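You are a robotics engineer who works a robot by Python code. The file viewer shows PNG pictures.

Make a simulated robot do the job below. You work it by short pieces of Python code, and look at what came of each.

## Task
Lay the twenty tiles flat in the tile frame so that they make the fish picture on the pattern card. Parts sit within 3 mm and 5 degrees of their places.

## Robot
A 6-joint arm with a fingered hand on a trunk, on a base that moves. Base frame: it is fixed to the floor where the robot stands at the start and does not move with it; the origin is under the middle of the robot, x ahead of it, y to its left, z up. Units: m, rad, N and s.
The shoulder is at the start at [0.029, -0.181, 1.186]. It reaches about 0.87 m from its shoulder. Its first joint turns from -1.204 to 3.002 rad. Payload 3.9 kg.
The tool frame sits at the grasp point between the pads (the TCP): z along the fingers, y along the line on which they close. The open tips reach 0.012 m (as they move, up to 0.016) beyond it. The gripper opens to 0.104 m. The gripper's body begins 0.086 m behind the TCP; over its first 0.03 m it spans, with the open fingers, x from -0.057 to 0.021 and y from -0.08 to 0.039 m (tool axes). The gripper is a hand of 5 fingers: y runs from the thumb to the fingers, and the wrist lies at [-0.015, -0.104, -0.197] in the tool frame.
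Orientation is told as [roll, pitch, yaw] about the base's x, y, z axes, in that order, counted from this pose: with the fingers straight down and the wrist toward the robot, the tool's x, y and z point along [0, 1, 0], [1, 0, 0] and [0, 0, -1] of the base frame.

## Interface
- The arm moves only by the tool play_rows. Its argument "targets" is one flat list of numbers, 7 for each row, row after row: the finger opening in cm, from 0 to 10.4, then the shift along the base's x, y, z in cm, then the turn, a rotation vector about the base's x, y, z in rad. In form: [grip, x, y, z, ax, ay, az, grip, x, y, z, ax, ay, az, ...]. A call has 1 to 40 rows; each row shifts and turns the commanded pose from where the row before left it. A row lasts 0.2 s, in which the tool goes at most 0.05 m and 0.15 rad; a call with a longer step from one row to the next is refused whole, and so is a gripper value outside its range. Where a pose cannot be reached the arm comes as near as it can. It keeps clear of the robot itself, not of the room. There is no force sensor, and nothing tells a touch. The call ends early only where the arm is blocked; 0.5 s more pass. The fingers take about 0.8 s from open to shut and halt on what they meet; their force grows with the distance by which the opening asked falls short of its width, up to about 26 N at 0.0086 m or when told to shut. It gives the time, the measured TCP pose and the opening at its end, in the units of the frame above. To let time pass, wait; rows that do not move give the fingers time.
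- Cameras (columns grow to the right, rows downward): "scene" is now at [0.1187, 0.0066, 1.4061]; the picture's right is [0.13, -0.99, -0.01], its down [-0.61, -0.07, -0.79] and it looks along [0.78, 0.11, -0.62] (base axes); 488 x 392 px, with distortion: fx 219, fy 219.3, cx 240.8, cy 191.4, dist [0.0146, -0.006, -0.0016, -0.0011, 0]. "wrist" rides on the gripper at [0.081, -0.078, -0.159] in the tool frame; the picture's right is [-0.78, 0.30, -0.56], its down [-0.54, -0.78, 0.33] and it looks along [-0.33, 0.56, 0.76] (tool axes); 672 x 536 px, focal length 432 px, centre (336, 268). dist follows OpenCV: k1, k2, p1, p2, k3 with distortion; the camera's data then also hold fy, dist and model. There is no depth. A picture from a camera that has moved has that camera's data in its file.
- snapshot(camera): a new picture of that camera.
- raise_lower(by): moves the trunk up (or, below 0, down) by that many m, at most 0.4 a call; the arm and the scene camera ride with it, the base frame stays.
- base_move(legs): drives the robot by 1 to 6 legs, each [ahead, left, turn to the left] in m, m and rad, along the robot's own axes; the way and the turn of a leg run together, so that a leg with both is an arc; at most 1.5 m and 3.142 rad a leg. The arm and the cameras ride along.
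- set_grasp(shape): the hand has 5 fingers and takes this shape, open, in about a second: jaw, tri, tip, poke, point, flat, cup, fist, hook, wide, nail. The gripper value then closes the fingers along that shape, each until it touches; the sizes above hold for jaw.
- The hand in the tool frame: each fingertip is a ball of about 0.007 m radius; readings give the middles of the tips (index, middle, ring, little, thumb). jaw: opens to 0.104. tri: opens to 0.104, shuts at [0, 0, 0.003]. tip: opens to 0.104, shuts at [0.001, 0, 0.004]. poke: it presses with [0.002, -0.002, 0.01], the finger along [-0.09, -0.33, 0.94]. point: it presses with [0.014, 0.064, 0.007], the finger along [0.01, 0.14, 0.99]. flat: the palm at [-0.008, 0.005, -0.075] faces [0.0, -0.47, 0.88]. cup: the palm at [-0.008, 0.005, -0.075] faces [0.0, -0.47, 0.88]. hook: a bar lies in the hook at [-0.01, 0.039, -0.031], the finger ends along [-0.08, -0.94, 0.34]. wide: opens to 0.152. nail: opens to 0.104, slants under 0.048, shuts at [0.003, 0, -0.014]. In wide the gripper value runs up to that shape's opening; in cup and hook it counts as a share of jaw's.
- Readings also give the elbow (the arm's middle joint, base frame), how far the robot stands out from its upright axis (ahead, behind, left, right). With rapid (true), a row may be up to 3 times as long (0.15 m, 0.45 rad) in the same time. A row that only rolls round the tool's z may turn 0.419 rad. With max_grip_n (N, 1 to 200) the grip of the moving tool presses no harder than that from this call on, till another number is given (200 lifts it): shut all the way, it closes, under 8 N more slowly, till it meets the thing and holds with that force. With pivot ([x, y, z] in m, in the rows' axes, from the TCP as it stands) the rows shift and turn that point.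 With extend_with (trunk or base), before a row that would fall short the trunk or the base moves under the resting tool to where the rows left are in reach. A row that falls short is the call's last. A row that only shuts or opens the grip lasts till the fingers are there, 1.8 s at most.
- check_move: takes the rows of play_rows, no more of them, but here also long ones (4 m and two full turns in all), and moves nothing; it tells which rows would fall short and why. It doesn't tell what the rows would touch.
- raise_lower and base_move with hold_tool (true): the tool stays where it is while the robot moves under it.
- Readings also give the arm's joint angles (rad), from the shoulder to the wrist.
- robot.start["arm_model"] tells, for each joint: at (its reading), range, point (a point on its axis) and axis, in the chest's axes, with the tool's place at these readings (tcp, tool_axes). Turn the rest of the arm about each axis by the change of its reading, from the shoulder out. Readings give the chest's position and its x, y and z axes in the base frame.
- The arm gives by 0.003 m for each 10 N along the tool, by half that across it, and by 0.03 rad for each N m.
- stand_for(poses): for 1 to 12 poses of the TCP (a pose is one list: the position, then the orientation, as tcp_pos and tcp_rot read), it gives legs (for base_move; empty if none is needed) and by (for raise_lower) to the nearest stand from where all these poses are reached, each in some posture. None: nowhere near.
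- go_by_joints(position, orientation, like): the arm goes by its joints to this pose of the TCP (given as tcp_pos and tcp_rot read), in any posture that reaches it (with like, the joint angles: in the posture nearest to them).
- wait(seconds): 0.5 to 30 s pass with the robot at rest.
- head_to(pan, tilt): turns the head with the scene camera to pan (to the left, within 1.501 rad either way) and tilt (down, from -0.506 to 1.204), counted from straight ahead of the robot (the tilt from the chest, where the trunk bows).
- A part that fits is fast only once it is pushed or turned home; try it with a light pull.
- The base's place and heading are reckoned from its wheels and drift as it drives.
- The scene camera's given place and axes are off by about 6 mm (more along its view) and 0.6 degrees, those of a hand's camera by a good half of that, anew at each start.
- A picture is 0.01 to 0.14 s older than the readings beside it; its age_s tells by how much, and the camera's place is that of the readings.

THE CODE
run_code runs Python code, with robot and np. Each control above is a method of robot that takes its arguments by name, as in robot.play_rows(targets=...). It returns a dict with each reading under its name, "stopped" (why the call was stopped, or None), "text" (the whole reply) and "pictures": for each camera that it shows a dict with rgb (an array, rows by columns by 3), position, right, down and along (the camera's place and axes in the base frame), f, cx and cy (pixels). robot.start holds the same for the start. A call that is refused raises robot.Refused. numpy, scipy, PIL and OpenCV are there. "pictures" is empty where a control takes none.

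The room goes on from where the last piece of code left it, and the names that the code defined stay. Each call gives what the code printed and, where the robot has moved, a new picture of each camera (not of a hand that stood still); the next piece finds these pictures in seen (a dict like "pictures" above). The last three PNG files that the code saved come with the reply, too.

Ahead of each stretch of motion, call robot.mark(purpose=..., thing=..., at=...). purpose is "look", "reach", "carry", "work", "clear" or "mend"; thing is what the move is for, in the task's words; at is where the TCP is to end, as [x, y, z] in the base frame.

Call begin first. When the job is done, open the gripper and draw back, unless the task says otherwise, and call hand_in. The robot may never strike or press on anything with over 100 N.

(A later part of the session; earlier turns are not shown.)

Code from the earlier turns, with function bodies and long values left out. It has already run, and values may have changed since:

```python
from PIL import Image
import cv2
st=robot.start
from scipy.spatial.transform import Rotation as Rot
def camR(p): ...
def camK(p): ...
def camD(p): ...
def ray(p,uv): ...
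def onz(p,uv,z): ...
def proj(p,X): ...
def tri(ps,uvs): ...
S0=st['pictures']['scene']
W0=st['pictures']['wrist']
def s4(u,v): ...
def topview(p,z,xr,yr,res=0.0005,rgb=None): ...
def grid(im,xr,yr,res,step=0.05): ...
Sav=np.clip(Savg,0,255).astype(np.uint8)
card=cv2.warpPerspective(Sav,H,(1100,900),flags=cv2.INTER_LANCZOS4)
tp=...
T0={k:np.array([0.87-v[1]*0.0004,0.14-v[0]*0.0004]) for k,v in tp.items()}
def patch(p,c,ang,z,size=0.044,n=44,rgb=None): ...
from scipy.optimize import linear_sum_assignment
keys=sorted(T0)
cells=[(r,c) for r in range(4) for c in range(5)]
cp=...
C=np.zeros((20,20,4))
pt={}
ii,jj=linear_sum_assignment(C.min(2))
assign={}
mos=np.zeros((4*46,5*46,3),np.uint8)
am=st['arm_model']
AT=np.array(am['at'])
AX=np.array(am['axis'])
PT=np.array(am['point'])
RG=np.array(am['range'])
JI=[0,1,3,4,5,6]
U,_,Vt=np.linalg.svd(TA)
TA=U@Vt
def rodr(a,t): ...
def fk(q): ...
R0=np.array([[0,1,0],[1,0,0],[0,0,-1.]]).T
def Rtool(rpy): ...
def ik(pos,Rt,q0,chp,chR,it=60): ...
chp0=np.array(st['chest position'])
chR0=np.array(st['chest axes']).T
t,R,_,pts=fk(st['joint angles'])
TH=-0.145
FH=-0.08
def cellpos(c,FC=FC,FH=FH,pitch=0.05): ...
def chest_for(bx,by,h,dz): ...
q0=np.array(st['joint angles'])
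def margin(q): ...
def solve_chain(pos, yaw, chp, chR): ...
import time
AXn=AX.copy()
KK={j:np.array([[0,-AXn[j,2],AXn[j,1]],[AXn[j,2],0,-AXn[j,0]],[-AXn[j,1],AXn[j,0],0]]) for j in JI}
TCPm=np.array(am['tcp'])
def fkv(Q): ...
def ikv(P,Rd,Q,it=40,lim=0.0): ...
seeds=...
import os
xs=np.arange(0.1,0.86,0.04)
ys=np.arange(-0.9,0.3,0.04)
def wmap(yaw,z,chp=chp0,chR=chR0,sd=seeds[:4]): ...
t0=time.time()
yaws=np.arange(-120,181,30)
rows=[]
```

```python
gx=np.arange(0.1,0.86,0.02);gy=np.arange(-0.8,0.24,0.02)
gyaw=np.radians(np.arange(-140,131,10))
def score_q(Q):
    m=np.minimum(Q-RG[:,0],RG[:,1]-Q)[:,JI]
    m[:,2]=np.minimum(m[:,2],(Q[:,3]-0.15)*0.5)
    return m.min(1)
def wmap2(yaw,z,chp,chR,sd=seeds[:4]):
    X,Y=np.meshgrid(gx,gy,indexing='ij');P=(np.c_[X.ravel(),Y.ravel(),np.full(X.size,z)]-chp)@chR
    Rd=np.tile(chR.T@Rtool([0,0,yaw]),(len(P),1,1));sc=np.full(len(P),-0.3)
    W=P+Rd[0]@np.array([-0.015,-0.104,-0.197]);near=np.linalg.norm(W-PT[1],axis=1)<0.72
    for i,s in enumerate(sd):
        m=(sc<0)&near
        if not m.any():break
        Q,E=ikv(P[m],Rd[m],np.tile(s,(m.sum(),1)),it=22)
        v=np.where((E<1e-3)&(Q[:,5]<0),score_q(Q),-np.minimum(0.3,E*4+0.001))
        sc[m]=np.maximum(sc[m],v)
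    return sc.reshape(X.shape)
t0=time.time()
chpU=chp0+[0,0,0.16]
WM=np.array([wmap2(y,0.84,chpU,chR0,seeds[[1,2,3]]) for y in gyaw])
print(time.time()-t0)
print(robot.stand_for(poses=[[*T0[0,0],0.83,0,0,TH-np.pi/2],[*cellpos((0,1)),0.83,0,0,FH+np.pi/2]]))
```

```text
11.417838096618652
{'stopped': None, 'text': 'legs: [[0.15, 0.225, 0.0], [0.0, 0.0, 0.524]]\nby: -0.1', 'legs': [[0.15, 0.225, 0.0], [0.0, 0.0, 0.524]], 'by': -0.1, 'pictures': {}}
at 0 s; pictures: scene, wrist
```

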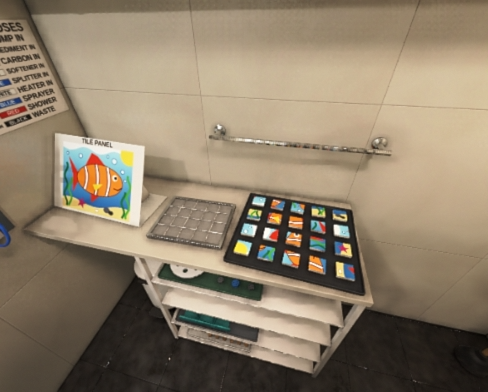

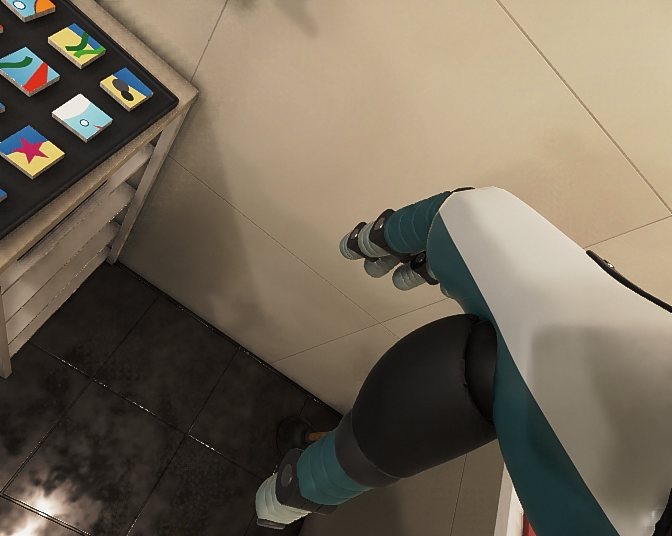

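```python
from scipy.ndimage import map_coordinates
def look(WM,xy,yaw,bx,by,h):
    dx=xy[0]-bx;dy=xy[1]-by;x=np.cos(h)*dx+np.sin(h)*dy;y=-np.sin(h)*dx+np.cos(h)*dy
    return map_coordinates(WM,[(yaw-h-gyaw[0])/(gyaw[1]-gyaw[0])+0*x,(x-gx[0])/0.02,(y-gy[0])/0.02],order=1,cval=-0.3)
edgeA=onz(S0,s4(20,482),0.815)[0];edgeB=onz(S0,s4(1412,772),0.815)[0];print(edgeA,edgeB)
en=np.array([edgeA[1]-edgeB[1],-(edgeA[0]-edgeB[0])]);en/=np.linalg.norm(en);print(en,np.arctan2(en[1],en[0]))
BX,BY,BH=[a.ravel() for a in np.meshgrid(np.arange(0,0.3,0.01),np.arange(0,0.7,0.02),np.arange(-0.9,0.9,0.05),indexing='ij')]
clear=(edgeB[0]-BX)*en[0]+(edgeB[1]-BY)*en[1]-0.284
def tile_scores(WM,BX,BY,BH):
    out=[]
    for k in keys:
        c,q=assign[k];best=np.full(len(BX),-1.)
        for a in (-2,-1,0,1,2):
            for b in (-2,-1,0,1,2):
                if (b-a)%4!=q: continue
                best=np.maximum(best,np.minimum(look(WM,T0[k],TH+a*np.pi/2,BX,BY,BH),look(WM,cellpos(c),FH+b*np.pi/2,BX,BY,BH)))
        out.append(best)
    return np.array(out)
TS=tile_scores(WM,BX,BY,BH)
for cl in (0.0,0.02,0.04,0.06):
    m=np.where(clear>cl)[0]
    val=(TS[:,m]>0.03).sum(0)+np.minimum(TS[:,m],0.1).mean(0)*5
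    for i in m[np.argsort(-val)[:4]]:
        print(cl,round(BX[i],2),round(BY[i],2),round(BH[i],2),(TS[:,i]>0.03).sum(),TS[:,i].round(2))
```

```text
[0.5512 0.859  0.815 ] [ 0.4369 -0.2924  0.815 ]
[ 0.9951 -0.0988] -0.09895145594217628
0.0 0.2 0.4 0.3 18 [ 0.28  0.12  0.11  0.09 -0.3   0.29  0.57  0.53  0.16  0.1   0.53  0.49  0.34 -0.05  0.04  0.28  0.39  0.29  0.27  0.08]
0.0 0.18 0.38 0.3 18 [ 0.17  0.11  0.02  0.08 -0.3   0.31  0.53  0.51  0.15  0.09  0.51  0.45  0.36  0.04  0.03  0.31  0.56  0.26  0.34  0.24]
0.0 0.19 0.38 0.3 17 [ 0.25  0.1   0.1   0.16 -0.28  0.29  0.54  0.51  0.13  0.14  0.52  0.44  0.4  -0.01  0.01  0.29  0.48  0.25  0.36  0.15]
0.0 0.16 0.3 0.35 17 [ 0.12  0.06  0.15  0.39  0.13  0.26  0.5   0.53  0.07 -0.18  0.52  0.33  0.38 -0.   -0.06  0.31  0.56  0.16  0.31  0.07]
0.02 0.2 0.4 0.3 18 [ 0.28  0.12  0.11  0.09 -0.3   0.29  0.57  0.53  0.16  0.1   0.53  0.49  0.34 -0.05  0.04  0.28  0.39  0.29  0.27  0.08]
0.02 0.18 0.38 0.3 18 [ 0.17  0.11  0.02  0.08 -0.3   0.31  0.53  0.51  0.15  0.09  0.51  0.45  0.36  0.04  0.03  0.31  0.56  0.26  0.34  0.24]
0.02 0.19 0.38 0.3 17 [ 0.25  0.1   0.1   0.16 -0.28  0.29  0.54  0.51  0.13  0.14  0.52  0.44  0.4  -0.01  0.01  0.29  0.48  0.25  0.36  0.15]
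0.02 0.16 0.3 0.35 17 [ 0.12  0.06  0.15  0.39  0.13  0.26  0.5   0.53  0.07 -0.18  0.52  0.33  0.38 -0.   -0.06  0.31  0.56  0.16  0.31  0.07]
0.04 0.16 0.3 0.35 17 [ 0.12  0.06  0.15  0.39  0.13  0.26  0.5   0.53  0.07 -0.18  0.52  0.33  0.38 -0.   -0.06  0.31  0.56  0.16  0.31  0.07]
0.04 0.14 0.28 0.4 17 [ 0.03  0.1   0.08  0.4   0.14  0.26  0.54  0.56  0.12 -0.24  0.48  0.36  0.41  0.05 -0.09  0.28  0.56  0.19  0.31  0.1 ]
0.04 0.17 0.38 0.35 17 [ 0.16  0.15 -0.01  0.06 -0.3   0.3   0.59  0.56  0.21  0.11  0.52  0.51  0.34 -0.02  0.09  0.3   0.44  0.33  0.3   0.11]
0.04 0.15 0.28 0.4 17 [ 0.12  0.09  0.18  0.39  0.22  0.24  0.54  0.56  0.1  -0.2   0.51  0.35  0.4  -0.   -0.18  0.3   0.5   0.18  0.22  0.08]
0.06 0.14 0.28 0.4 17 [ 0.03  0.1   0.08  0.4   0.14  0.26  0.54  0.56  0.12 -0.24  0.48  0.36  0.41  0.05 -0.09  0.28  0.56  0.19  0.31  0.1 ]
0.06 0.15 0.3 0.4 17 [ 0.11  0.11  0.12  0.41 -0.02  0.25  0.55  0.56  0.13 -0.16  0.51  0.39  0.45  0.04 -0.18  0.3   0.47  0.22  0.29  0.09]
0.06 0.13 0.26 0.45 17 [ 0.01  0.13  0.1   0.4   0.22  0.25  0.57  0.59  0.15 -0.27  0.47  0.38  0.42  0.06 -0.14  0.27  0.5   0.19  0.11  0.12]
0.06 0.12 0.1 0.75 17 [-0.28  0.19  0.11  0.29  0.2   0.02  0.63  0.51  0.35  0.22  0.53  0.42  0.19  0.37  0.32  0.15  0.41  0.47  0.36 -0.3 ]
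at 0 s; pictures: none, as the robot has not moved
```

```python
WMs={0.16:WM}
for dz in (0.06,0.11):
    WMs[dz]=np.array([wmap2(y,0.84,chp0+[0,0,dz],chR0,seeds[[1,2,3]]) for y in gyaw])
for dz,W in WMs.items():
    TS=tile_scores(W,BX,BY,BH)
    for cl in (0.035,):
        m=np.where(clear>cl)[0]
        val=(TS[:,m]>0.02).sum(0)+np.minimum(TS[:,m],0.1).mean(0)*5
        for i in m[np.argsort(-val)[:6]]:
            print(dz,round(BX[i],2),round(BY[i],2),round(BH[i],2),round(clear[i],3),(TS[:,i]>0.02).sum(),TS[:,i].round(2))
```

```text
0.16 0.18 0.38 0.3 0.038 18 [ 0.17  0.11  0.02  0.08 -0.3   0.31  0.53  0.51  0.15  0.09  0.51  0.45  0.36  0.04  0.03  0.31  0.56  0.26  0.34  0.24]
0.16 0.14 0.28 0.4 0.068 18 [ 0.03  0.1   0.08  0.4   0.14  0.26  0.54  0.56  0.12 -0.24  0.48  0.36  0.41  0.05 -0.09  0.28  0.56  0.19  0.31  0.1 ]
0.16 0.12 0.1 0.75 0.07 18 [-0.28  0.19  0.11  0.29  0.2   0.02  0.63  0.51  0.35  0.22  0.53  0.42  0.19  0.37  0.32  0.15  0.41  0.47  0.36 -0.3 ]
0.16 0.13 0.08 0.75 0.058 18 [-0.29  0.15  0.11  0.29  0.14  0.02  0.57  0.56  0.27  0.17  0.54  0.38  0.19  0.38  0.38  0.15  0.35  0.43  0.39 -0.3 ]
0.16 0.16 0.3 0.35 0.05 17 [ 0.12  0.06  0.15  0.39  0.13  0.26  0.5   0.53  0.07 -0.18  0.52  0.33  0.38 -0.   -0.06  0.31  0.56  0.16  0.31  0.07]
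0.16 0.16 0.32 0.35 0.052 17 [ 0.13  0.09  0.1   0.37 -0.13  0.27  0.52  0.53  0.11 -0.14  0.51  0.37  0.44  0.03 -0.02  0.31  0.54  0.2   0.37  0.13]
0.06 0.15 0.4 0.2 0.07 15 [ 0.14  0.04 -0.05  0.09 -0.3   0.14  0.26  0.34  0.07  0.08  0.29  0.4   0.33 -0.19 -0.09  0.19  0.35  0.2   0.4  -0.29]
0.06 0.17 0.42 0.2 0.052 15 [ 0.27  0.03  0.06  0.12 -0.29  0.13  0.3   0.34  0.09  0.12  0.29  0.45  0.35 -0.24 -0.13  0.15  0.    0.16  0.36 -0.3 ]
0.06 0.16 0.4 0.2 0.06 15 [ 0.22  0.03  0.04  0.2  -0.28  0.13  0.26  0.32  0.06  0.1   0.29  0.4   0.38 -0.18 -0.19  0.16  0.01  0.16  0.42 -0.3 ]
0.06 0.13 0.4 0.25 0.09 15 [ 0.05  0.05 -0.11 -0.08 -0.3   0.19  0.31  0.37  0.16  0.08  0.33  0.48  0.3  -0.23  0.02  0.2   0.15  0.29  0.35 -0.26]
0.06 0.13 0.34 0.25 0.084 15 [ 0.06  0.02  0.06  0.36 -0.12  0.15  0.25  0.29  0.04 -0.09  0.33  0.32  0.4  -0.2  -0.24  0.18  0.35  0.04  0.3  -0.27]
0.06 0.09 0.38 0.25 0.128 15 [-0.15  0.09 -0.24 -0.23 -0.3   0.23  0.32  0.32  0.17 -0.23  0.26  0.38  0.17  0.07  0.04  0.24  0.35  0.28  0.3   0.15]
0.11 0.15 0.4 0.25 0.07 17 [ 0.04  0.11 -0.12 -0.13 -0.3   0.28  0.4   0.41  0.16  0.05  0.41  0.46  0.22  0.04  0.04  0.28  0.52  0.28  0.29  0.03]
0.11 0.17 0.38 0.25 0.048 16 [ 0.22  0.05  0.11  0.25 -0.27  0.21  0.38  0.38  0.08  0.09  0.4   0.4   0.44 -0.12 -0.08  0.22  0.32  0.2   0.41 -0.23]
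0.11 0.18 0.4 0.25 0.04 16 [ 0.27  0.08  0.12  0.21 -0.29  0.21  0.42  0.4   0.11  0.14  0.4   0.45  0.4  -0.16 -0.03  0.21  0.14  0.24  0.37 -0.28]
0.11 0.17 0.4 0.25 0.05 16 [ 0.21  0.09  0.02  0.08 -0.3   0.23  0.41  0.41  0.13  0.15  0.4   0.45  0.37 -0.12  0.01  0.23  0.34  0.26  0.35 -0.25]
0.11 0.13 0.3 0.3 0.08 16 [-0.    0.03  0.05  0.37  0.08  0.22  0.37  0.42  0.04 -0.26  0.45  0.3   0.35 -0.1  -0.14  0.26  0.45  0.12  0.28  0.02]
0.11 0.15 0.38 0.3 0.068 16 [ 0.13  0.1  -0.01  0.11 -0.3   0.23  0.44  0.42  0.16  0.08  0.43  0.47  0.39 -0.16  0.04  0.23  0.22  0.25  0.38 -0.26]
at 0 s; pictures: none, as the robot has not moved
```

```python
LOG=[]
def show(r,ks=('stopped','time','tcp_pos','tcp_rot','grip_width','fingertips','joint angles','trunk travel left (down, up)','robot x, y, heading','chest position','chest axes','stands out','head pan, tilt')):
    for k in ks:
        if k in r: print(k,':',r[k])
robot.mark(purpose='reach',thing='tiles on the tray',at=[0.405,-0.509,1.355])
r=robot.raise_lower(by=0.15);show(r);last=r
```

```text
stopped : None
time : 2.5
tcp_pos : [0.4042, -0.5113, 1.3558]
tcp_rot : [0.003, 0.003, -0.002]
grip_width : 0.1038
fingertips : [[0.0056, 0.0577, 0.0026], [-0.0112, 0.0581, 0.0034], [-0.027, 0.0592, 0.0001], [-0.0434, 0.0569, -0.019], [-0.0005, -0.0594, 0.0028]]
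joint angles : [0.344, 1.927, 0.0, 1.784, 1.852, -1.204, 0.215]
trunk travel left (down, up) : [-0.443, 0.015]
robot x, y, heading : [-0.0001, -0.0013, 0.007]
chest position : [-0.0291, -0.0068, 1.3369]
chest axes : [[1.0, 0.0, -0.0012], [0.0, 1.0, 0.0046], [0.0012, -0.0046, 1.0]]
stands out : [0.479, 0.284, 0.284, 0.573]
head pan, tilt : [0.134, 0.592]
at 2 s; pictures: scene, wrist
```

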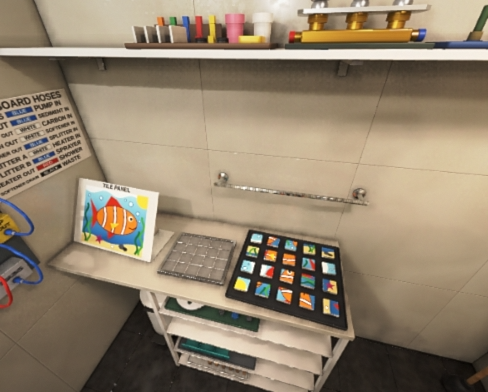

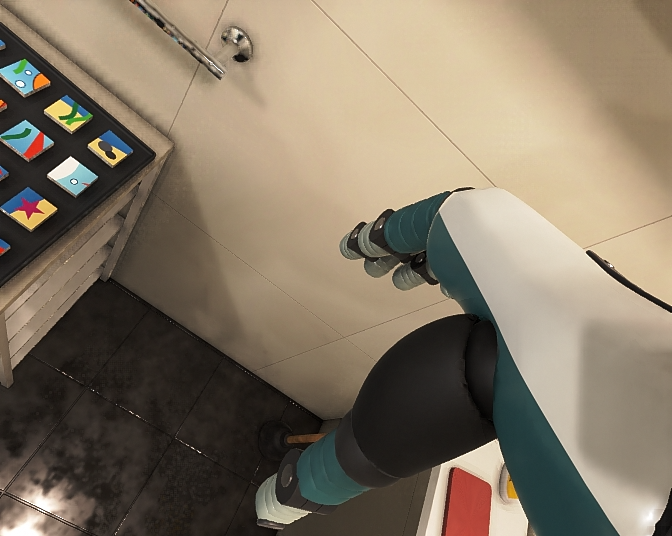

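```python
S2=seen['scene'];W2=seen['wrist']
print({a:b for a,b in S2.items() if a!='rgb'})
Image.fromarray(S2['rgb']).resize((488*3,392*3),Image.LANCZOS).save('s2.png')
Image.fromarray(S0['rgb']).resize((488*3,392*3),Image.LANCZOS).save('s0.png')
print('rail mount R',tri([S0,S2,W2],[(380,143),(360,194),(237,42)]))
print('rail end R',tri([S0,S2,W2],[(391,154),(369,205),(222,75)]))
print('rail mount L',tri([S0,S2],[(219,130),(222,176)]))
print('table corner',tri([S0,S2,W0,W2],[(350,204),(339,243),(198,92),(174,146)]))
```

```text
{'position': array([0.0832, 0.0054, 1.5642]), 'right': array([ 0.1336, -0.991 , -0.0047]), 'down': array([-0.5534, -0.0707, -0.8299]), 'along': array([ 0.8222,  0.1135, -0.5578]), 'f': 219.0, 'cx': 240.8, 'cy': 191.4, 'fy': 219.3, 'dist': array([ 0.0146, -0.006 , -0.0016, -0.0011,  0.    ]), 'model': 'radial', 'age_s': 0.116}
rail mount R (array([ 0.852 , -0.3585,  1.0779]), [np.float64(0.0032014992638443865), np.float64(0.007065925193853318), np.float64(0.010086416305083333)])
rail end R (array([ 0.7865, -0.3704,  1.0735]), [np.float64(0.003931754237058518), np.float64(0.006697618551223263), np.float64(0.01002929386700277)])
rail mount L (array([0.9396, 0.21  , 1.061 ]), [np.float64(0.00046481852457362616), np.float64(0.00046481852457343914)])
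table corner (array([ 0.8513, -0.3412,  0.807 ]), [np.float64(0.003641021266870252), np.float64(0.011132302825421794), np.float64(0.009232557774945156), np.float64(0.00505838343220474)])
at 2 s; pictures: s2.png, s0.png
```

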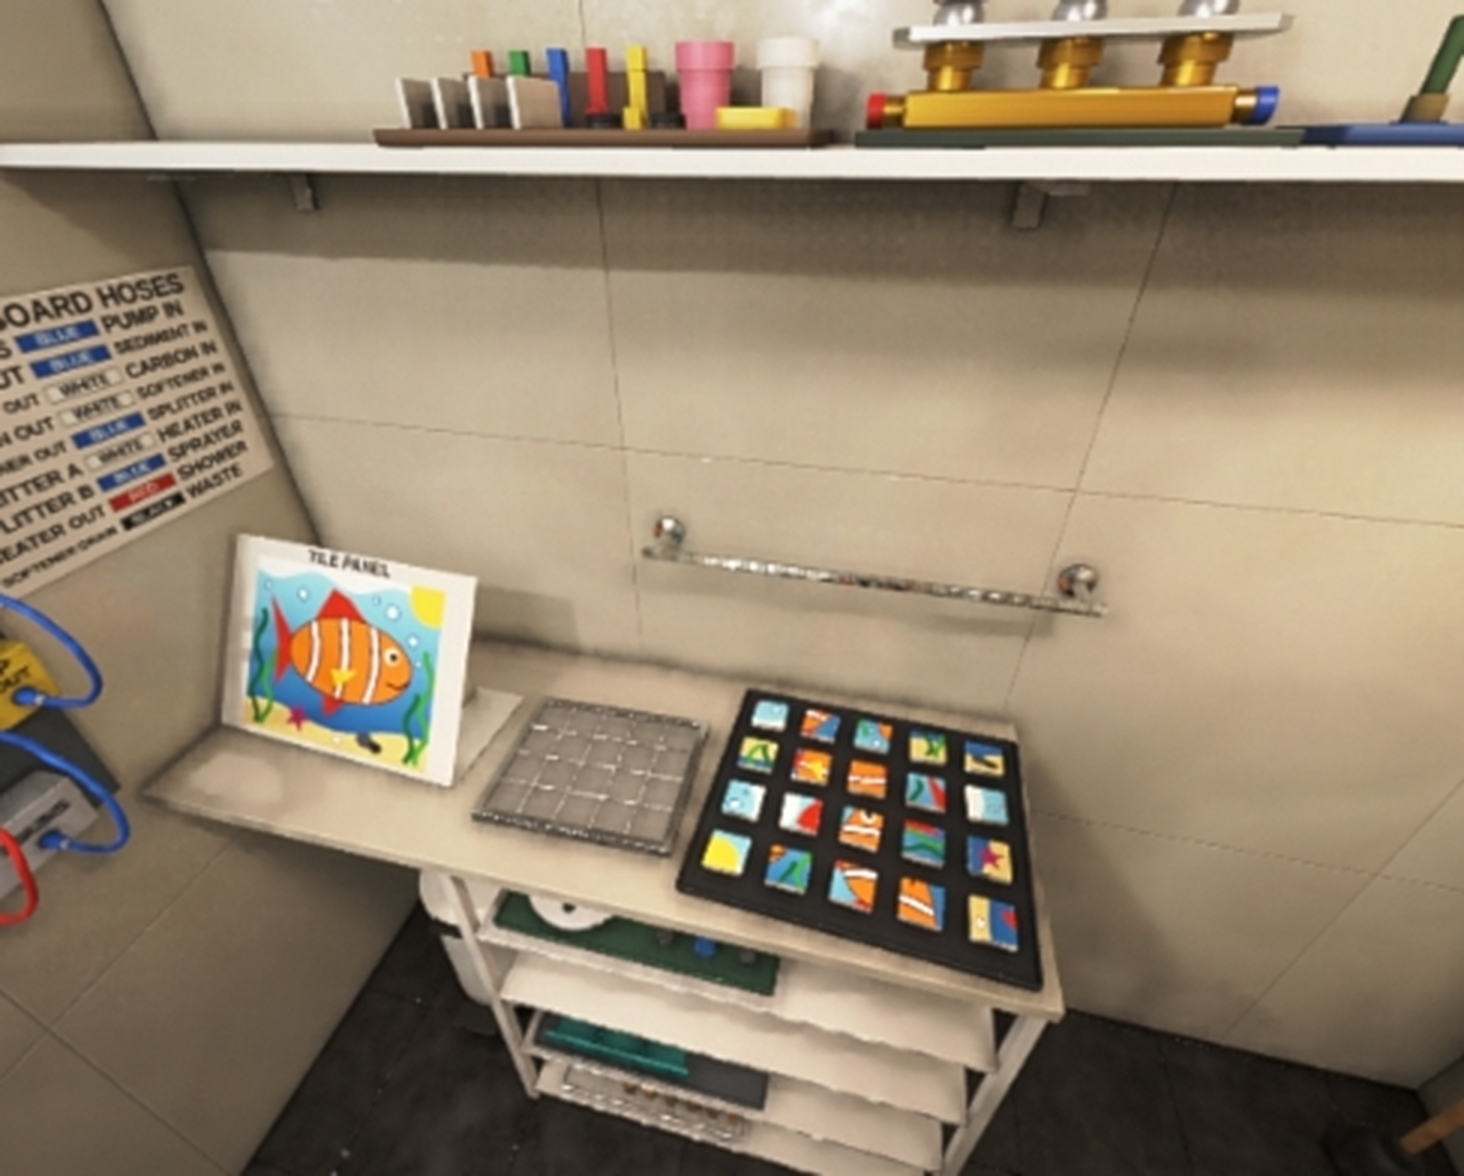

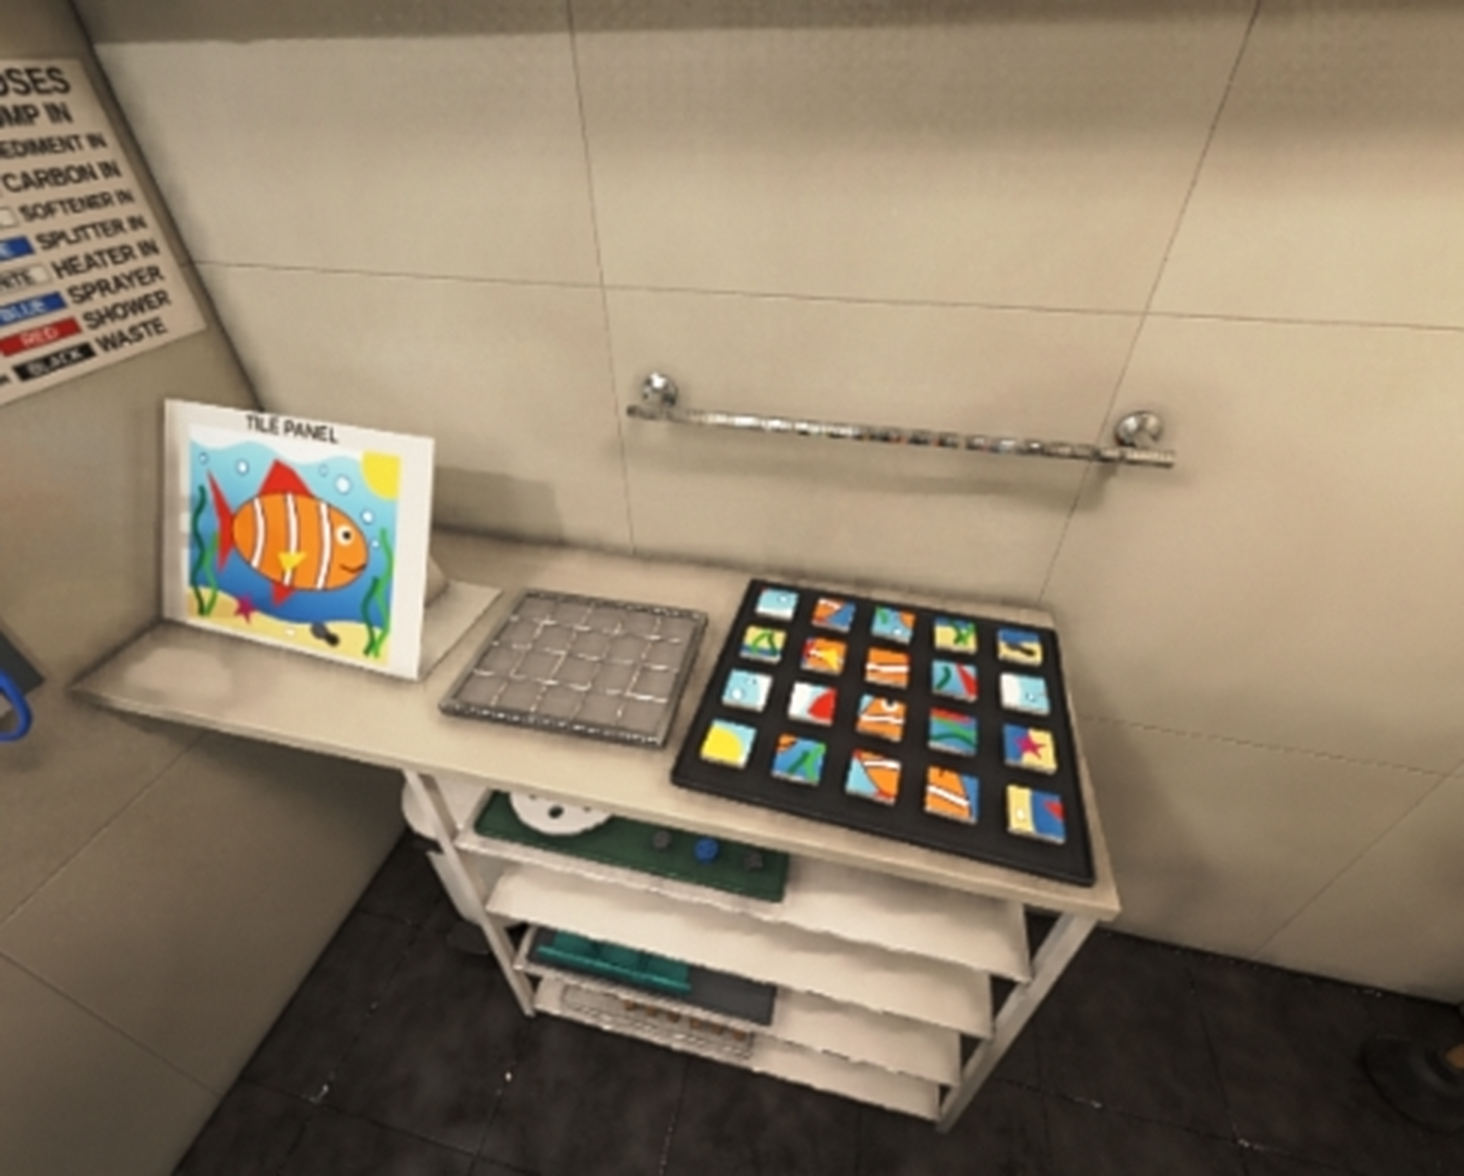

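```python
def s3(u,v): return ((u+.5)/3-.5,(v+.5)/3-.5)
for nm,a,b in [('hose',(32,712),(127,828)),('board corner',(42,682),(120,787)),('sign corner',(206,328),(273,470)),('card TR',(434,438),(477,576)),('card TL',(166,400),(238,534)),('card BR',(417,679),(452,786)),('foot',(503,590),(523,697)),
   ('rail L end',(628,411),(643,551)),('rail R end',(1173,459),(1105,609)),('wall x1',(603,285),(624,447)),('wall x2',(1145,315),(1076,490)),('tab FL',(68,688),(145,796)),('tab FR',(1119,912),(1062,1014)),('frame FL',(441,711),(473,817)),('frame FR',(665,744),(670,853))]:
    X,e=tri([S0,S2],[s3(*a),s3(*b)]);print(nm,X,round(e[0],4))
print('shelf rays',ray(S2,[s3(730,148),s3(730,178),s3(1027,226)]))
def chest_rel(r):
    bx,by,h=r['robot x, y, heading'];Rz=Rot.from_euler('z',h).as_matrix()
    return Rz.T@(np.array(r['chest position'])-[bx,by,0]),Rz.T@np.array(r['chest axes']).T
chpU,chRU=chest_rel(last);print(chpU,chRU)
```

```text
hose [0.4513 0.7377 0.9113] 0.0003
board corner [0.5585 0.908  0.8183] 0.001
sign corner [0.9435 0.8418 1.12  ] 0.0018
card TR [0.7859 0.4476 1.0558] 0.0012
card TL [0.8493 0.8571 1.0558] 0.0005
card BR [0.624  0.463  0.8109] 0.0006
foot [0.8253 0.4428 0.7895] 0.0016
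rail L end [0.8671 0.2312 1.0642] 0.0006
rail R end [ 0.8046 -0.3791  1.0644] 0.0003
wall x1 [0.9363 0.2657 1.1929] 0.0006
wall x2 [ 0.8832 -0.333   1.1881] 0.0002
tab FL [0.5387 0.8397 0.8372] 0.0001
tab FR [ 0.4412 -0.2982  0.8019] 0.0001
frame FL [0.5884 0.4179 0.7991] 0.0003
frame FR [0.5578 0.1391 0.8192] 0.0009
shelf rays [[ 0.992   0.125  -0.0196]
 [ 0.9908  0.1249 -0.0519]
 [ 0.963  -0.2499 -0.1007]]
[-0.029  -0.0053  1.3369] [[ 1.      0.007   0.0012]
 [-0.007   1.     -0.0046]
 [-0.0012  0.0046  1.    ]]
at 2 s; pictures: none, as the robot has not moved
```

```python
WMa=np.array([wmap2(y,0.825,chpU,chRU,seeds[[1,2,3]]) for y in gyaw])
WMb=np.array([wmap2(y,0.875,chpU,chRU,seeds[[1,2,3]]) for y in gyaw])
WM=np.minimum(WMa,WMb)
T0z={k:onz(S0,proj(S0,[*v,0.83]),0.825)[0][:2] for k,v in T0.items()}
FC=np.array([0.682,0.268])
def options(k):
    c,q=assign[k];o=[]
    for a in (-1,0,1):
        for b in (-1,0,1):
            if (b-a)%4==q and not (k[0]==0 and a!=0): o.append((a,b))
    return o
def tile_scores(WM,BX,BY,BH):
    out=[];arg=[]
    for k in keys:
        c,q=assign[k];o=options(k)
        if not o: o=[(0,0)]
        v=np.array([np.minimum(look(WM,T0z[k],TH+a*np.pi/2,BX,BY,BH),look(WM,cellpos(c,FC),FH+b*np.pi/2,BX,BY,BH)) for a,b in o])
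        out.append(v.max(0));arg.append(np.array(o)[v.argmax(0)])
    return np.array(out),np.array(arg)
m=np.where((clear>0.035)&(BY<0.42))[0]
TS,AR=tile_scores(WM,BX[m],BY[m],BH[m])
val=(TS>0.04).sum(0)+np.minimum(TS,0.15).mean(0)*5
for i in np.argsort(-val)[:10]:
    print(round(BX[m][i],2),round(BY[m][i],2),round(BH[m][i],2),round(clear[m][i],3),(TS[:,i]>0.04).sum(),TS[:,i].round(2))
i=np.argmax(val)
for j,k in enumerate(keys): print(k,assign[k],AR[j,i],TS[j,i].round(2))
# best pair
top=np.argsort(-val)[:300];best=[]
for i in top:
    s=np.maximum(TS,TS[:,[i]]).min(0);d=np.hypot(BX[m]-BX[m][i],BY[m]-BY[m][i])+0.3*abs(BH[m]-BH[m][i])
    j=np.argmax(np.minimum(s,0.2)-0.2*d);best.append((min(s[j],0.2)-0.2*d[j],s[j],i,j))
for b,s,i,j in sorted(best)[::-1][:8]:
    print(round(s,2),np.round([BX[m][i],BY[m][i],BH[m][i]],2),np.round([BX[m][j],BY[m][j],BH[m][j]],2),[keys[n] for n in range(20) if TS[n,i]<s])
```

```text
0.14 0.36 0.3 0.076 17 [ 0.31  0.12  0.07 -0.24 -0.3   0.26  0.41  0.44  0.15 -0.29  0.13  0.41  0.23  0.04  0.05  0.1   0.49  0.25  0.17  0.22]
0.15 0.36 0.3 0.066 16 [ 0.3   0.11  0.18 -0.2  -0.3   0.28  0.41  0.43  0.14 -0.27  0.23  0.41  0.21  0.05  0.03  0.17  0.5   0.24  0.24  0.17]
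0.16 0.32 0.3 0.052 16 [ 0.21  0.04  0.38  0.1  -0.26  0.24  0.39  0.42  0.05 -0.29  0.35  0.31  0.37 -0.05 -0.11  0.18  0.47  0.14  0.3   0.05]
0.13 0.34 0.35 0.084 16 [ 0.33  0.13  0.16 -0.19 -0.3   0.25  0.44  0.45  0.18 -0.3   0.12  0.43  0.21 -0.02  0.06  0.06  0.53  0.27  0.31  0.08]
0.15 0.38 0.3 0.068 16 [ 0.35  0.13  0.05 -0.26 -0.3   0.27  0.42  0.43  0.18 -0.25  0.2   0.39  0.21  0.07  0.06  0.19  0.52  0.29  0.02  0.12]
0.16 0.38 0.3 0.058 16 [ 0.34  0.12  0.16 -0.24 -0.3   0.28  0.42  0.43  0.16 -0.2   0.31  0.43  0.06  0.04  0.05  0.25  0.54  0.28  0.1  -0.06]
0.15 0.34 0.3 0.064 15 [ 0.26  0.08  0.27 -0.09 -0.3   0.27  0.4   0.43  0.1  -0.29  0.28  0.36  0.29  0.01 -0.01  0.15  0.48  0.19  0.37  0.14]
0.14 0.3 0.35 0.07 15 [ 0.25  0.08  0.37  0.14 -0.23  0.24  0.42  0.46  0.09 -0.3   0.26  0.34  0.39 -0.02 -0.13  0.06  0.5   0.18  0.32  0.02]
0.14 0.34 0.3 0.074 15 [ 0.27  0.09  0.18 -0.14 -0.3   0.25  0.4   0.44  0.12 -0.3   0.15  0.37  0.22 -0.01  0.02  0.05  0.47  0.21  0.34  0.15]
0.17 0.38 0.25 0.048 15 [ 0.28  0.08  0.17 -0.21 -0.3   0.29  0.38  0.4   0.1  -0.26  0.31  0.39  0.21 -0.   -0.02  0.25  0.48  0.21  0.12  0.18]
(0, 0) ((0, 1), 2) [0 0] 0.31
(0, 1) ((2, 1), 3) [ 0 -1] 0.12
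(0, 2) ((1, 4), 2) [0 0] 0.07
(0, 3) ((3, 4), 0) [0 0] -0.24
(0, 4) ((3, 3), 0) [0 0] -0.3
(1, 0) ((3, 0), 2) [-1  1] 0.26
(1, 1) ((2, 2), 1) [0 1] 0.41
(1, 2) ((1, 2), 1) [0 1] 0.44
(1, 3) ((1, 0), 0) [0 0] 0.15
(1, 4) ((0, 0), 3) [ 0 -1] -0.29
(2, 0) ((0, 3), 1) [-1  0] 0.13
(2, 1) ((0, 2), 3) [1 0] 0.41
(2, 2) ((1, 3), 3) [ 0 -1] 0.23
(2, 3) ((2, 0), 3) [ 0 -1] 0.04
(2, 4) ((3, 1), 3) [ 0 -1] 0.05
(3, 0) ((0, 4), 2) [ 1 -1] 0.1
(3, 1) ((2, 4), 0) [1 1] 0.49
(3, 2) ((1, 1), 3) [1 0] 0.25
(3, 3) ((2, 3), 3) [1 0] 0.17
(3, 4) ((3, 2), 1) [-1  0] 0.22
0.05 [0.12 0.36 0.35] [0.15 0.16 0.6 ] [(0, 2), (0, 3), (0, 4), (1, 4), (3, 0)]
0.02 [0.07 0.16 0.5 ] [0.16 0.18 0.65] [(0, 0), (0, 1), (1, 0), (1, 3), (1, 4), (3, 0)]
0.04 [0.14 0.36 0.3 ] [0.15 0.16 0.6 ] [(0, 3), (0, 4), (1, 4)]
0.03 [0.15 0.36 0.3 ] [0.15 0.16 0.6 ] [(0, 3), (0, 4), (1, 4)]
0.02 [0.13 0.36 0.3 ] [0.14 0.16 0.6 ] [(0, 2), (0, 3), (0, 4), (1, 4), (3, 0)]
0.02 [0.15 0.38 0.3 ] [0.15 0.16 0.6 ] [(0, 3), (0, 4), (1, 4)]
-0.01 [0.12 0.28 0.35] [0.16 0.18 0.6 ] [(0, 1), (0, 4), (1, 4)]
-0.01 [0.14 0.34 0.3 ] [0.16 0.18 0.55] [(0, 3), (0, 4), (1, 4)]
at 2 s; pictures: none, as the robot has not moved
```

```python
bx,by,bh=BX[m],BY[m],BH[m]
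def opt2(k):
    o=options(k);c,q=assign[k]
    o=[(a,b) for a,b in o if not (b==-1 and c[1]==0 and c[0]<=1) and not (b==-1 and c==(0,1))]
    return o
TS=[];AR=[]
for k in keys:
    c,q=assign[k];o=opt2(k)
    if not o:
        v=np.minimum(look(WM,T0z[k],TH,bx,by,bh),np.maximum(look(WM,cellpos(c,FC),FH,bx,by,bh),look(WM,cellpos(c,FC),FH+np.pi/2,bx,by,bh)))[None];o=[(9,9)]
    else: v=np.array([np.minimum(look(WM,T0z[k],TH+a*np.pi/2,bx,by,bh),look(WM,cellpos(c,FC),FH+b*np.pi/2,bx,by,bh)) for a,b in o])
    TS.append(v.max(0));AR.append(np.array(o)[v.argmax(0)])
TS=np.array(TS);AR=np.array(AR)
i14=keys.index((1,4));oth=[i for i in range(20) if i!=i14]
pB=look(WM,T0z[1,4],TH+np.pi/2,bx,by,bh);pA=look(WM,cellpos((0,0),FC),FH,bx,by,bh)
cB=np.where(pB>0.03)[0];cA=np.where(pA>0.08)[0];print(len(cA),len(cB))
res=[]
for i in cB:
    s=np.maximum(TS[oth][:,cA],TS[oth][:,[i]]);mn=np.minimum(np.minimum(s.min(0),pA[cA]),pB[i]);v=mn+0.3*np.minimum(s,0.3).mean(0)-0.03*abs(bh[cA]-bh[i])
    j=v.argmax();res.append((v[j],mn[j],i,cA[j]))
res.sort(reverse=True)
for v,mn,i,j in res[:8]: print(round(v,3),round(mn,2),'B',np.round([bx[i],by[i],bh[i],clear[m][i]],3),'A',np.round([bx[j],by[j],bh[j],clear[m][j]],3))
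v,mn,i,j=res[0]
for n,k in enumerate(keys): print(k,assign[k],'B',AR[n,i],TS[n,i].round(2),'A',AR[n,j],TS[n,j].round(2))
print(pB[i],pA[j])
```

```text
1889 596
0.156 0.1 B [0.05 0.   0.65 0.13] A [0.14 0.4  0.3  0.08]
0.15 0.1 B [0.06 0.   0.65 0.12] A [0.14 0.4  0.3  0.08]
0.131 0.08 B [0.07  0.06  0.7   0.116] A [0.13  0.36  0.35  0.086]
0.131 0.07 B [0.06  0.02  0.6   0.122] A [0.15 0.4  0.3  0.07]
0.13 0.08 B [0.07  0.04  0.7   0.114] A [0.13  0.36  0.35  0.086]
0.13 0.08 B [0.08  0.04  0.7   0.104] A [0.13  0.36  0.35  0.086]
0.13 0.08 B [0.09  0.08  0.65  0.098] A [0.13  0.36  0.35  0.086]
0.129 0.08 B [0.05 0.   0.6  0.13] A [0.15 0.4  0.3  0.07]
(0, 0) ((0, 1), 2) B [9 9] -0.3 A [9 9] 0.31
(0, 1) ((2, 1), 3) B [ 0 -1] -0.3 A [ 0 -1] 0.16
(0, 2) ((1, 4), 2) B [9 9] 0.26 A [9 9] -0.14
(0, 3) ((3, 4), 0) B [0 0] 0.16 A [0 0] -0.3
(0, 4) ((3, 3), 0) B [0 0] 0.12 A [0 0] -0.3
(1, 0) ((3, 0), 2) B [-1  1] -0.24 A [-1  1] 0.24
(1, 1) ((2, 2), 1) B [0 1] -0.07 A [0 1] 0.43
(1, 2) ((1, 2), 1) B [0 1] -0.22 A [0 1] 0.43
(1, 3) ((1, 0), 0) B [1 1] -0.3 A [0 0] 0.14
(1, 4) ((0, 0), 3) B [1 0] -0.3 A [1 0] -0.3
(2, 0) ((0, 3), 1) B [-1  0] -0.15 A [-1  0] 0.16
(2, 1) ((0, 2), 3) B [1 0] -0.25 A [1 0] 0.2
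(2, 2) ((1, 3), 3) B [1 0] 0.01 A [ 0 -1] 0.23
(2, 3) ((2, 0), 3) B [1 0] -0.3 A [ 0 -1] 0.11
(2, 4) ((3, 1), 3) B [1 0] -0.26 A [ 0 -1] 0.1
(3, 0) ((0, 4), 2) B [-1  1] -0.21 A [ 1 -1] 0.14
(3, 1) ((2, 4), 0) B [1 1] 0.38 A [1 1] 0.51
(3, 2) ((1, 1), 3) B [1 0] -0.3 A [1 0] 0.35
(3, 3) ((2, 3), 3) B [1 0] 0.2 A [1 0] -0.24
(3, 4) ((3, 2), 1) B [0 1] -0.1 A [-1  0] 0.36
0.21093732856503575 0.2970214615921956
at 2 s; pictures: none, as the robot has not moved
```

```python
def pose_of(r): return np.array(r['tcp_pos'],float),Rot.from_euler('xyz',r['tcp_rot'])
def RZ(y): return Rot.from_euler('z',y)
def rows_from(poses,grips,p0,r0):
    out=[]
    for (p,r),g in zip(poses,grips):
        out+= [float(g*100),*map(float,(p-p0)*100),*map(float,(r*r0.inv()).as_rotvec())];p0,r0=p,r
    return out
def to_cur(xy,yaw,stand,cur):
    d=RZ(cur[2]-stand[2]).apply([xy[0]-stand[0],xy[1]-stand[1],0])
    return np.array([cur[0]+d[0],cur[1]+d[1]]),yaw-stand[2]+cur[2]
SB=(0.06,0.0,0.65);SA=(0.14,0.40,0.30)
cur=last['robot x, y, heading']
def chk(seq,stand):
    ps=[]
    for xy,z,yaw in seq:
        xy2,y2=to_cur(xy,yaw,stand,cur);ps.append((np.r_[xy2,z],RZ(y2)))
    return robot.check_move(targets=rows_from(ps,[0.06]*len(ps),*pose_of(last)))
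def seq_for(k,a,b):
    c=cellpos(assign[k][0],FC);ya=TH+a*np.pi/2;yb=FH+b*np.pi/2
    return [(T0z[k],0.9,ya),(T0z[k],0.825,ya),(T0z[k],0.875,ya),((T0z[k]+c)/2,0.88,(ya+yb)/2),(c,0.875,yb),(c,0.825,yb)]
for k,a,b in [((3,1),1,1),((3,3),1,0),((0,3),0,0),((0,4),0,0)]:
    print('B',k,chk(seq_for(k,a,b),SB)['text'])
for k,a,b in [((0,1),0,-1),((1,0),-1,1),((1,3),0,0),((2,0),-1,0),((2,3),0,-1),((2,4),0,-1),((3,0),1,-1),((3,4),-1,0),((2,2),0,-1),((2,1),1,0),((3,2),1,0)]:
    print('A',k,chk(seq_for(k,a,b),SA)['text'])
```

```text
B (3, 1) would fall short: row 1, 2, 3, 4, 5 (row 1: the arm can't take that pose from this posture; short by 0.474 m and 0.75 rad; another posture of the arm reaches the last pose; with extend_with the robot looks for a place from which the rows are in reach)
fingertips at the last pose, as now bent (base frame): [[0.606, -0.168, 0.823], [0.62, -0.178, 0.822], [0.633, -0.19, 0.826], [0.643, -0.201, 0.846], [0.534, -0.26, 0.824]]
B (3, 3) would fall short: row 1, 2, 3, 4, 5 (row 1: the arm can't take that pose from this posture; short by 0.464 m and 0.75 rad; another posture of the arm reaches the last pose; with extend_with the robot looks for a place from which the rows are in reach)
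fingertips at the last pose, as now bent (base frame): [[0.653, -0.212, 0.823], [0.643, -0.225, 0.822], [0.632, -0.238, 0.826], [0.62, -0.248, 0.846], [0.561, -0.139, 0.824]]
B (0, 3) would fall short: row 1, 2, 3, 4, 5, 6 (row 1: the arm can't take that pose from this posture; short by 0.436 m and 0.75 rad; another posture of the arm reaches the last pose; with extend_with the robot looks for a place from which the rows are in reach)
fingertips at the last pose, as now bent (base frame): [[0.583, -0.216, 0.823], [0.572, -0.229, 0.822], [0.561, -0.242, 0.826], [0.55, -0.252, 0.846], [0.491, -0.143, 0.824]]
B (0, 4) would fall short: row 1, 2, 3, 4, 5, 6 (row 1: the arm can't take that pose from this posture; short by 0.45 m and 0.75 rad; another posture of the arm reaches the last pose; with extend_with the robot looks for a place from which the rows are in reach)
fingertips at the last pose, as now bent (base frame): [[0.616, -0.179, 0.823], [0.605, -0.192, 0.822], [0.594, -0.205, 0.826], [0.583, -0.215, 0.846], [0.524, -0.106, 0.824]]
A (0, 1) would fall short: row 1, 2, 3, 4, 5 (row 1: the arm can't take that pose from this posture; short by 0.439 m and 0.401 rad; another posture of the arm reaches the last pose; with extend_with the robot looks for a place from which the rows are in reach)
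fingertips at the last pose, as now bent (base frame): [[0.46, -0.282, 0.823], [0.443, -0.277, 0.822], [0.428, -0.271, 0.826], [0.414, -0.263, 0.846], [0.496, -0.171, 0.824]]
A (1, 0) would fall short: row 1, 2, 3, 4 (row 1: the arm can't take that pose from this posture; short by 0.432 m and 1.885 rad; another posture of the arm reaches the last pose; with extend_with the robot looks for a place from which the rows are in reach)
fingertips at the last pose, as now bent (base frame): [[0.462, -0.105, 0.823], [0.478, -0.11, 0.822], [0.494, -0.116, 0.826], [0.507, -0.123, 0.846], [0.425, -0.216, 0.824]]
A (1, 3) would fall short: row 1, 2, 3, 4, 5, 6 (row 1: the arm can't take that pose from this posture; short by 0.481 m and 0.419 rad; another posture of the arm reaches the last pose; with extend_with the robot looks for a place from which the rows are in reach)
fingertips at the last pose, as now bent (base frame): [[0.596, -0.213, 0.823], [0.591, -0.229, 0.822], [0.585, -0.245, 0.826], [0.577, -0.258, 0.846], [0.485, -0.176, 0.824]]
A (2, 0) would fall short: row 1, 2, 3, 4, 5 (row 1: the arm can't take that pose from this posture; short by 0.436 m and 1.92 rad; another posture of the arm reaches the last pose; with extend_with the robot looks for a place from which the rows are in reach)
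fingertips at the last pose, as now bent (base frame): [[0.588, -0.371, 0.823], [0.583, -0.387, 0.822], [0.577, -0.403, 0.826], [0.569, -0.416, 0.846], [0.477, -0.334, 0.824]]
A (2, 3) would fall short: row 1, 2, 3, 4, 5, 6 (row 1: the arm can't take that pose from this posture; short by 0.484 m and 0.419 rad; another posture of the arm reaches the last pose; with extend_with the robot looks for a place from which the rows are in reach)
fingertips at the last pose, as now bent (base frame): [[0.478, -0.235, 0.823], [0.461, -0.23, 0.822], [0.446, -0.224, 0.826], [0.432, -0.217, 0.846], [0.514, -0.124, 0.824]]
A (2, 4) would fall short: row 1, 2, 3, 4, 5, 6 (row 1: the arm can't take that pose from this posture; short by 0.521 m and 0.419 rad; another posture of the arm reaches the last pose; with extend_with the robot looks for a place from which the rows are in reach)
fingertips at the last pose, as now bent (base frame): [[0.413, -0.264, 0.823], [0.397, -0.259, 0.822], [0.381, -0.252, 0.826], [0.368, -0.245, 0.846], [0.45, -0.153, 0.824]]
A (3, 0) would fall short: row 1, 2, 3, 4, 5, 6 (row 1: the arm can't take that pose from this posture; short by 0.45 m and 1.1 rad; another posture of the arm reaches the last pose; with extend_with the robot looks for a place from which the rows are in reach)
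fingertips at the last pose, as now bent (base frame): [[0.498, -0.458, 0.823], [0.482, -0.453, 0.822], [0.466, -0.447, 0.826], [0.453, -0.439, 0.846], [0.535, -0.347, 0.824]]
A (3, 4) would fall short: row 1, 2, 3, 4, 5, 6 (row 1: the arm can't take that pose from this posture; short by 0.534 m and 1.955 rad; the last pose is in reach with the trunk moved by -0.2 m; with extend_with the robot looks for a place from which the rows are in reach)
fingertips at the last pose, as now bent (base frame): [[0.466, -0.269, 0.823], [0.461, -0.286, 0.822], [0.455, -0.301, 0.826], [0.448, -0.315, 0.846], [0.355, -0.233, 0.824]]
A (2, 2) would fall short: row 1, 2, 3, 4, 5, 6 (row 1: the arm can't take that pose from this posture; short by 0.456 m and 0.401 rad; another posture of the arm reaches the last pose; with extend_with the robot looks for a place from which the rows are in reach)
fingertips at the last pose, as now bent (base frame): [[0.47, -0.393, 0.823], [0.453, -0.388, 0.822], [0.438, -0.382, 0.826], [0.424, -0.375, 0.846], [0.506, -0.282, 0.824]]
A (2, 1) would fall short: row 1, 2, 3, 4, 5, 6 (row 1: the arm can't take that pose from this posture; short by 0.438 m and 1.082 rad; another posture of the arm reaches the last pose; with extend_with the robot looks for a place from which the rows are in reach)
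fingertips at the last pose, as now bent (base frame): [[0.606, -0.324, 0.823], [0.601, -0.34, 0.822], [0.595, -0.356, 0.826], [0.587, -0.369, 0.846], [0.495, -0.287, 0.824]]
A (3, 2) would fall short: row 1, 2, 3, 4, 5, 6 (row 1: the arm can't take that pose from this posture; short by 0.47 m and 1.1 rad; another posture of the arm reaches the last pose; with extend_with the robot looks for a place from which the rows are in reach)
fingertips at the last pose, as now bent (base frame): [[0.578, -0.259, 0.823], [0.572, -0.276, 0.822], [0.566, -0.291, 0.826], [0.559, -0.305, 0.846], [0.467, -0.223, 0.824]]
at 2 s; pictures: scene, wrist
```

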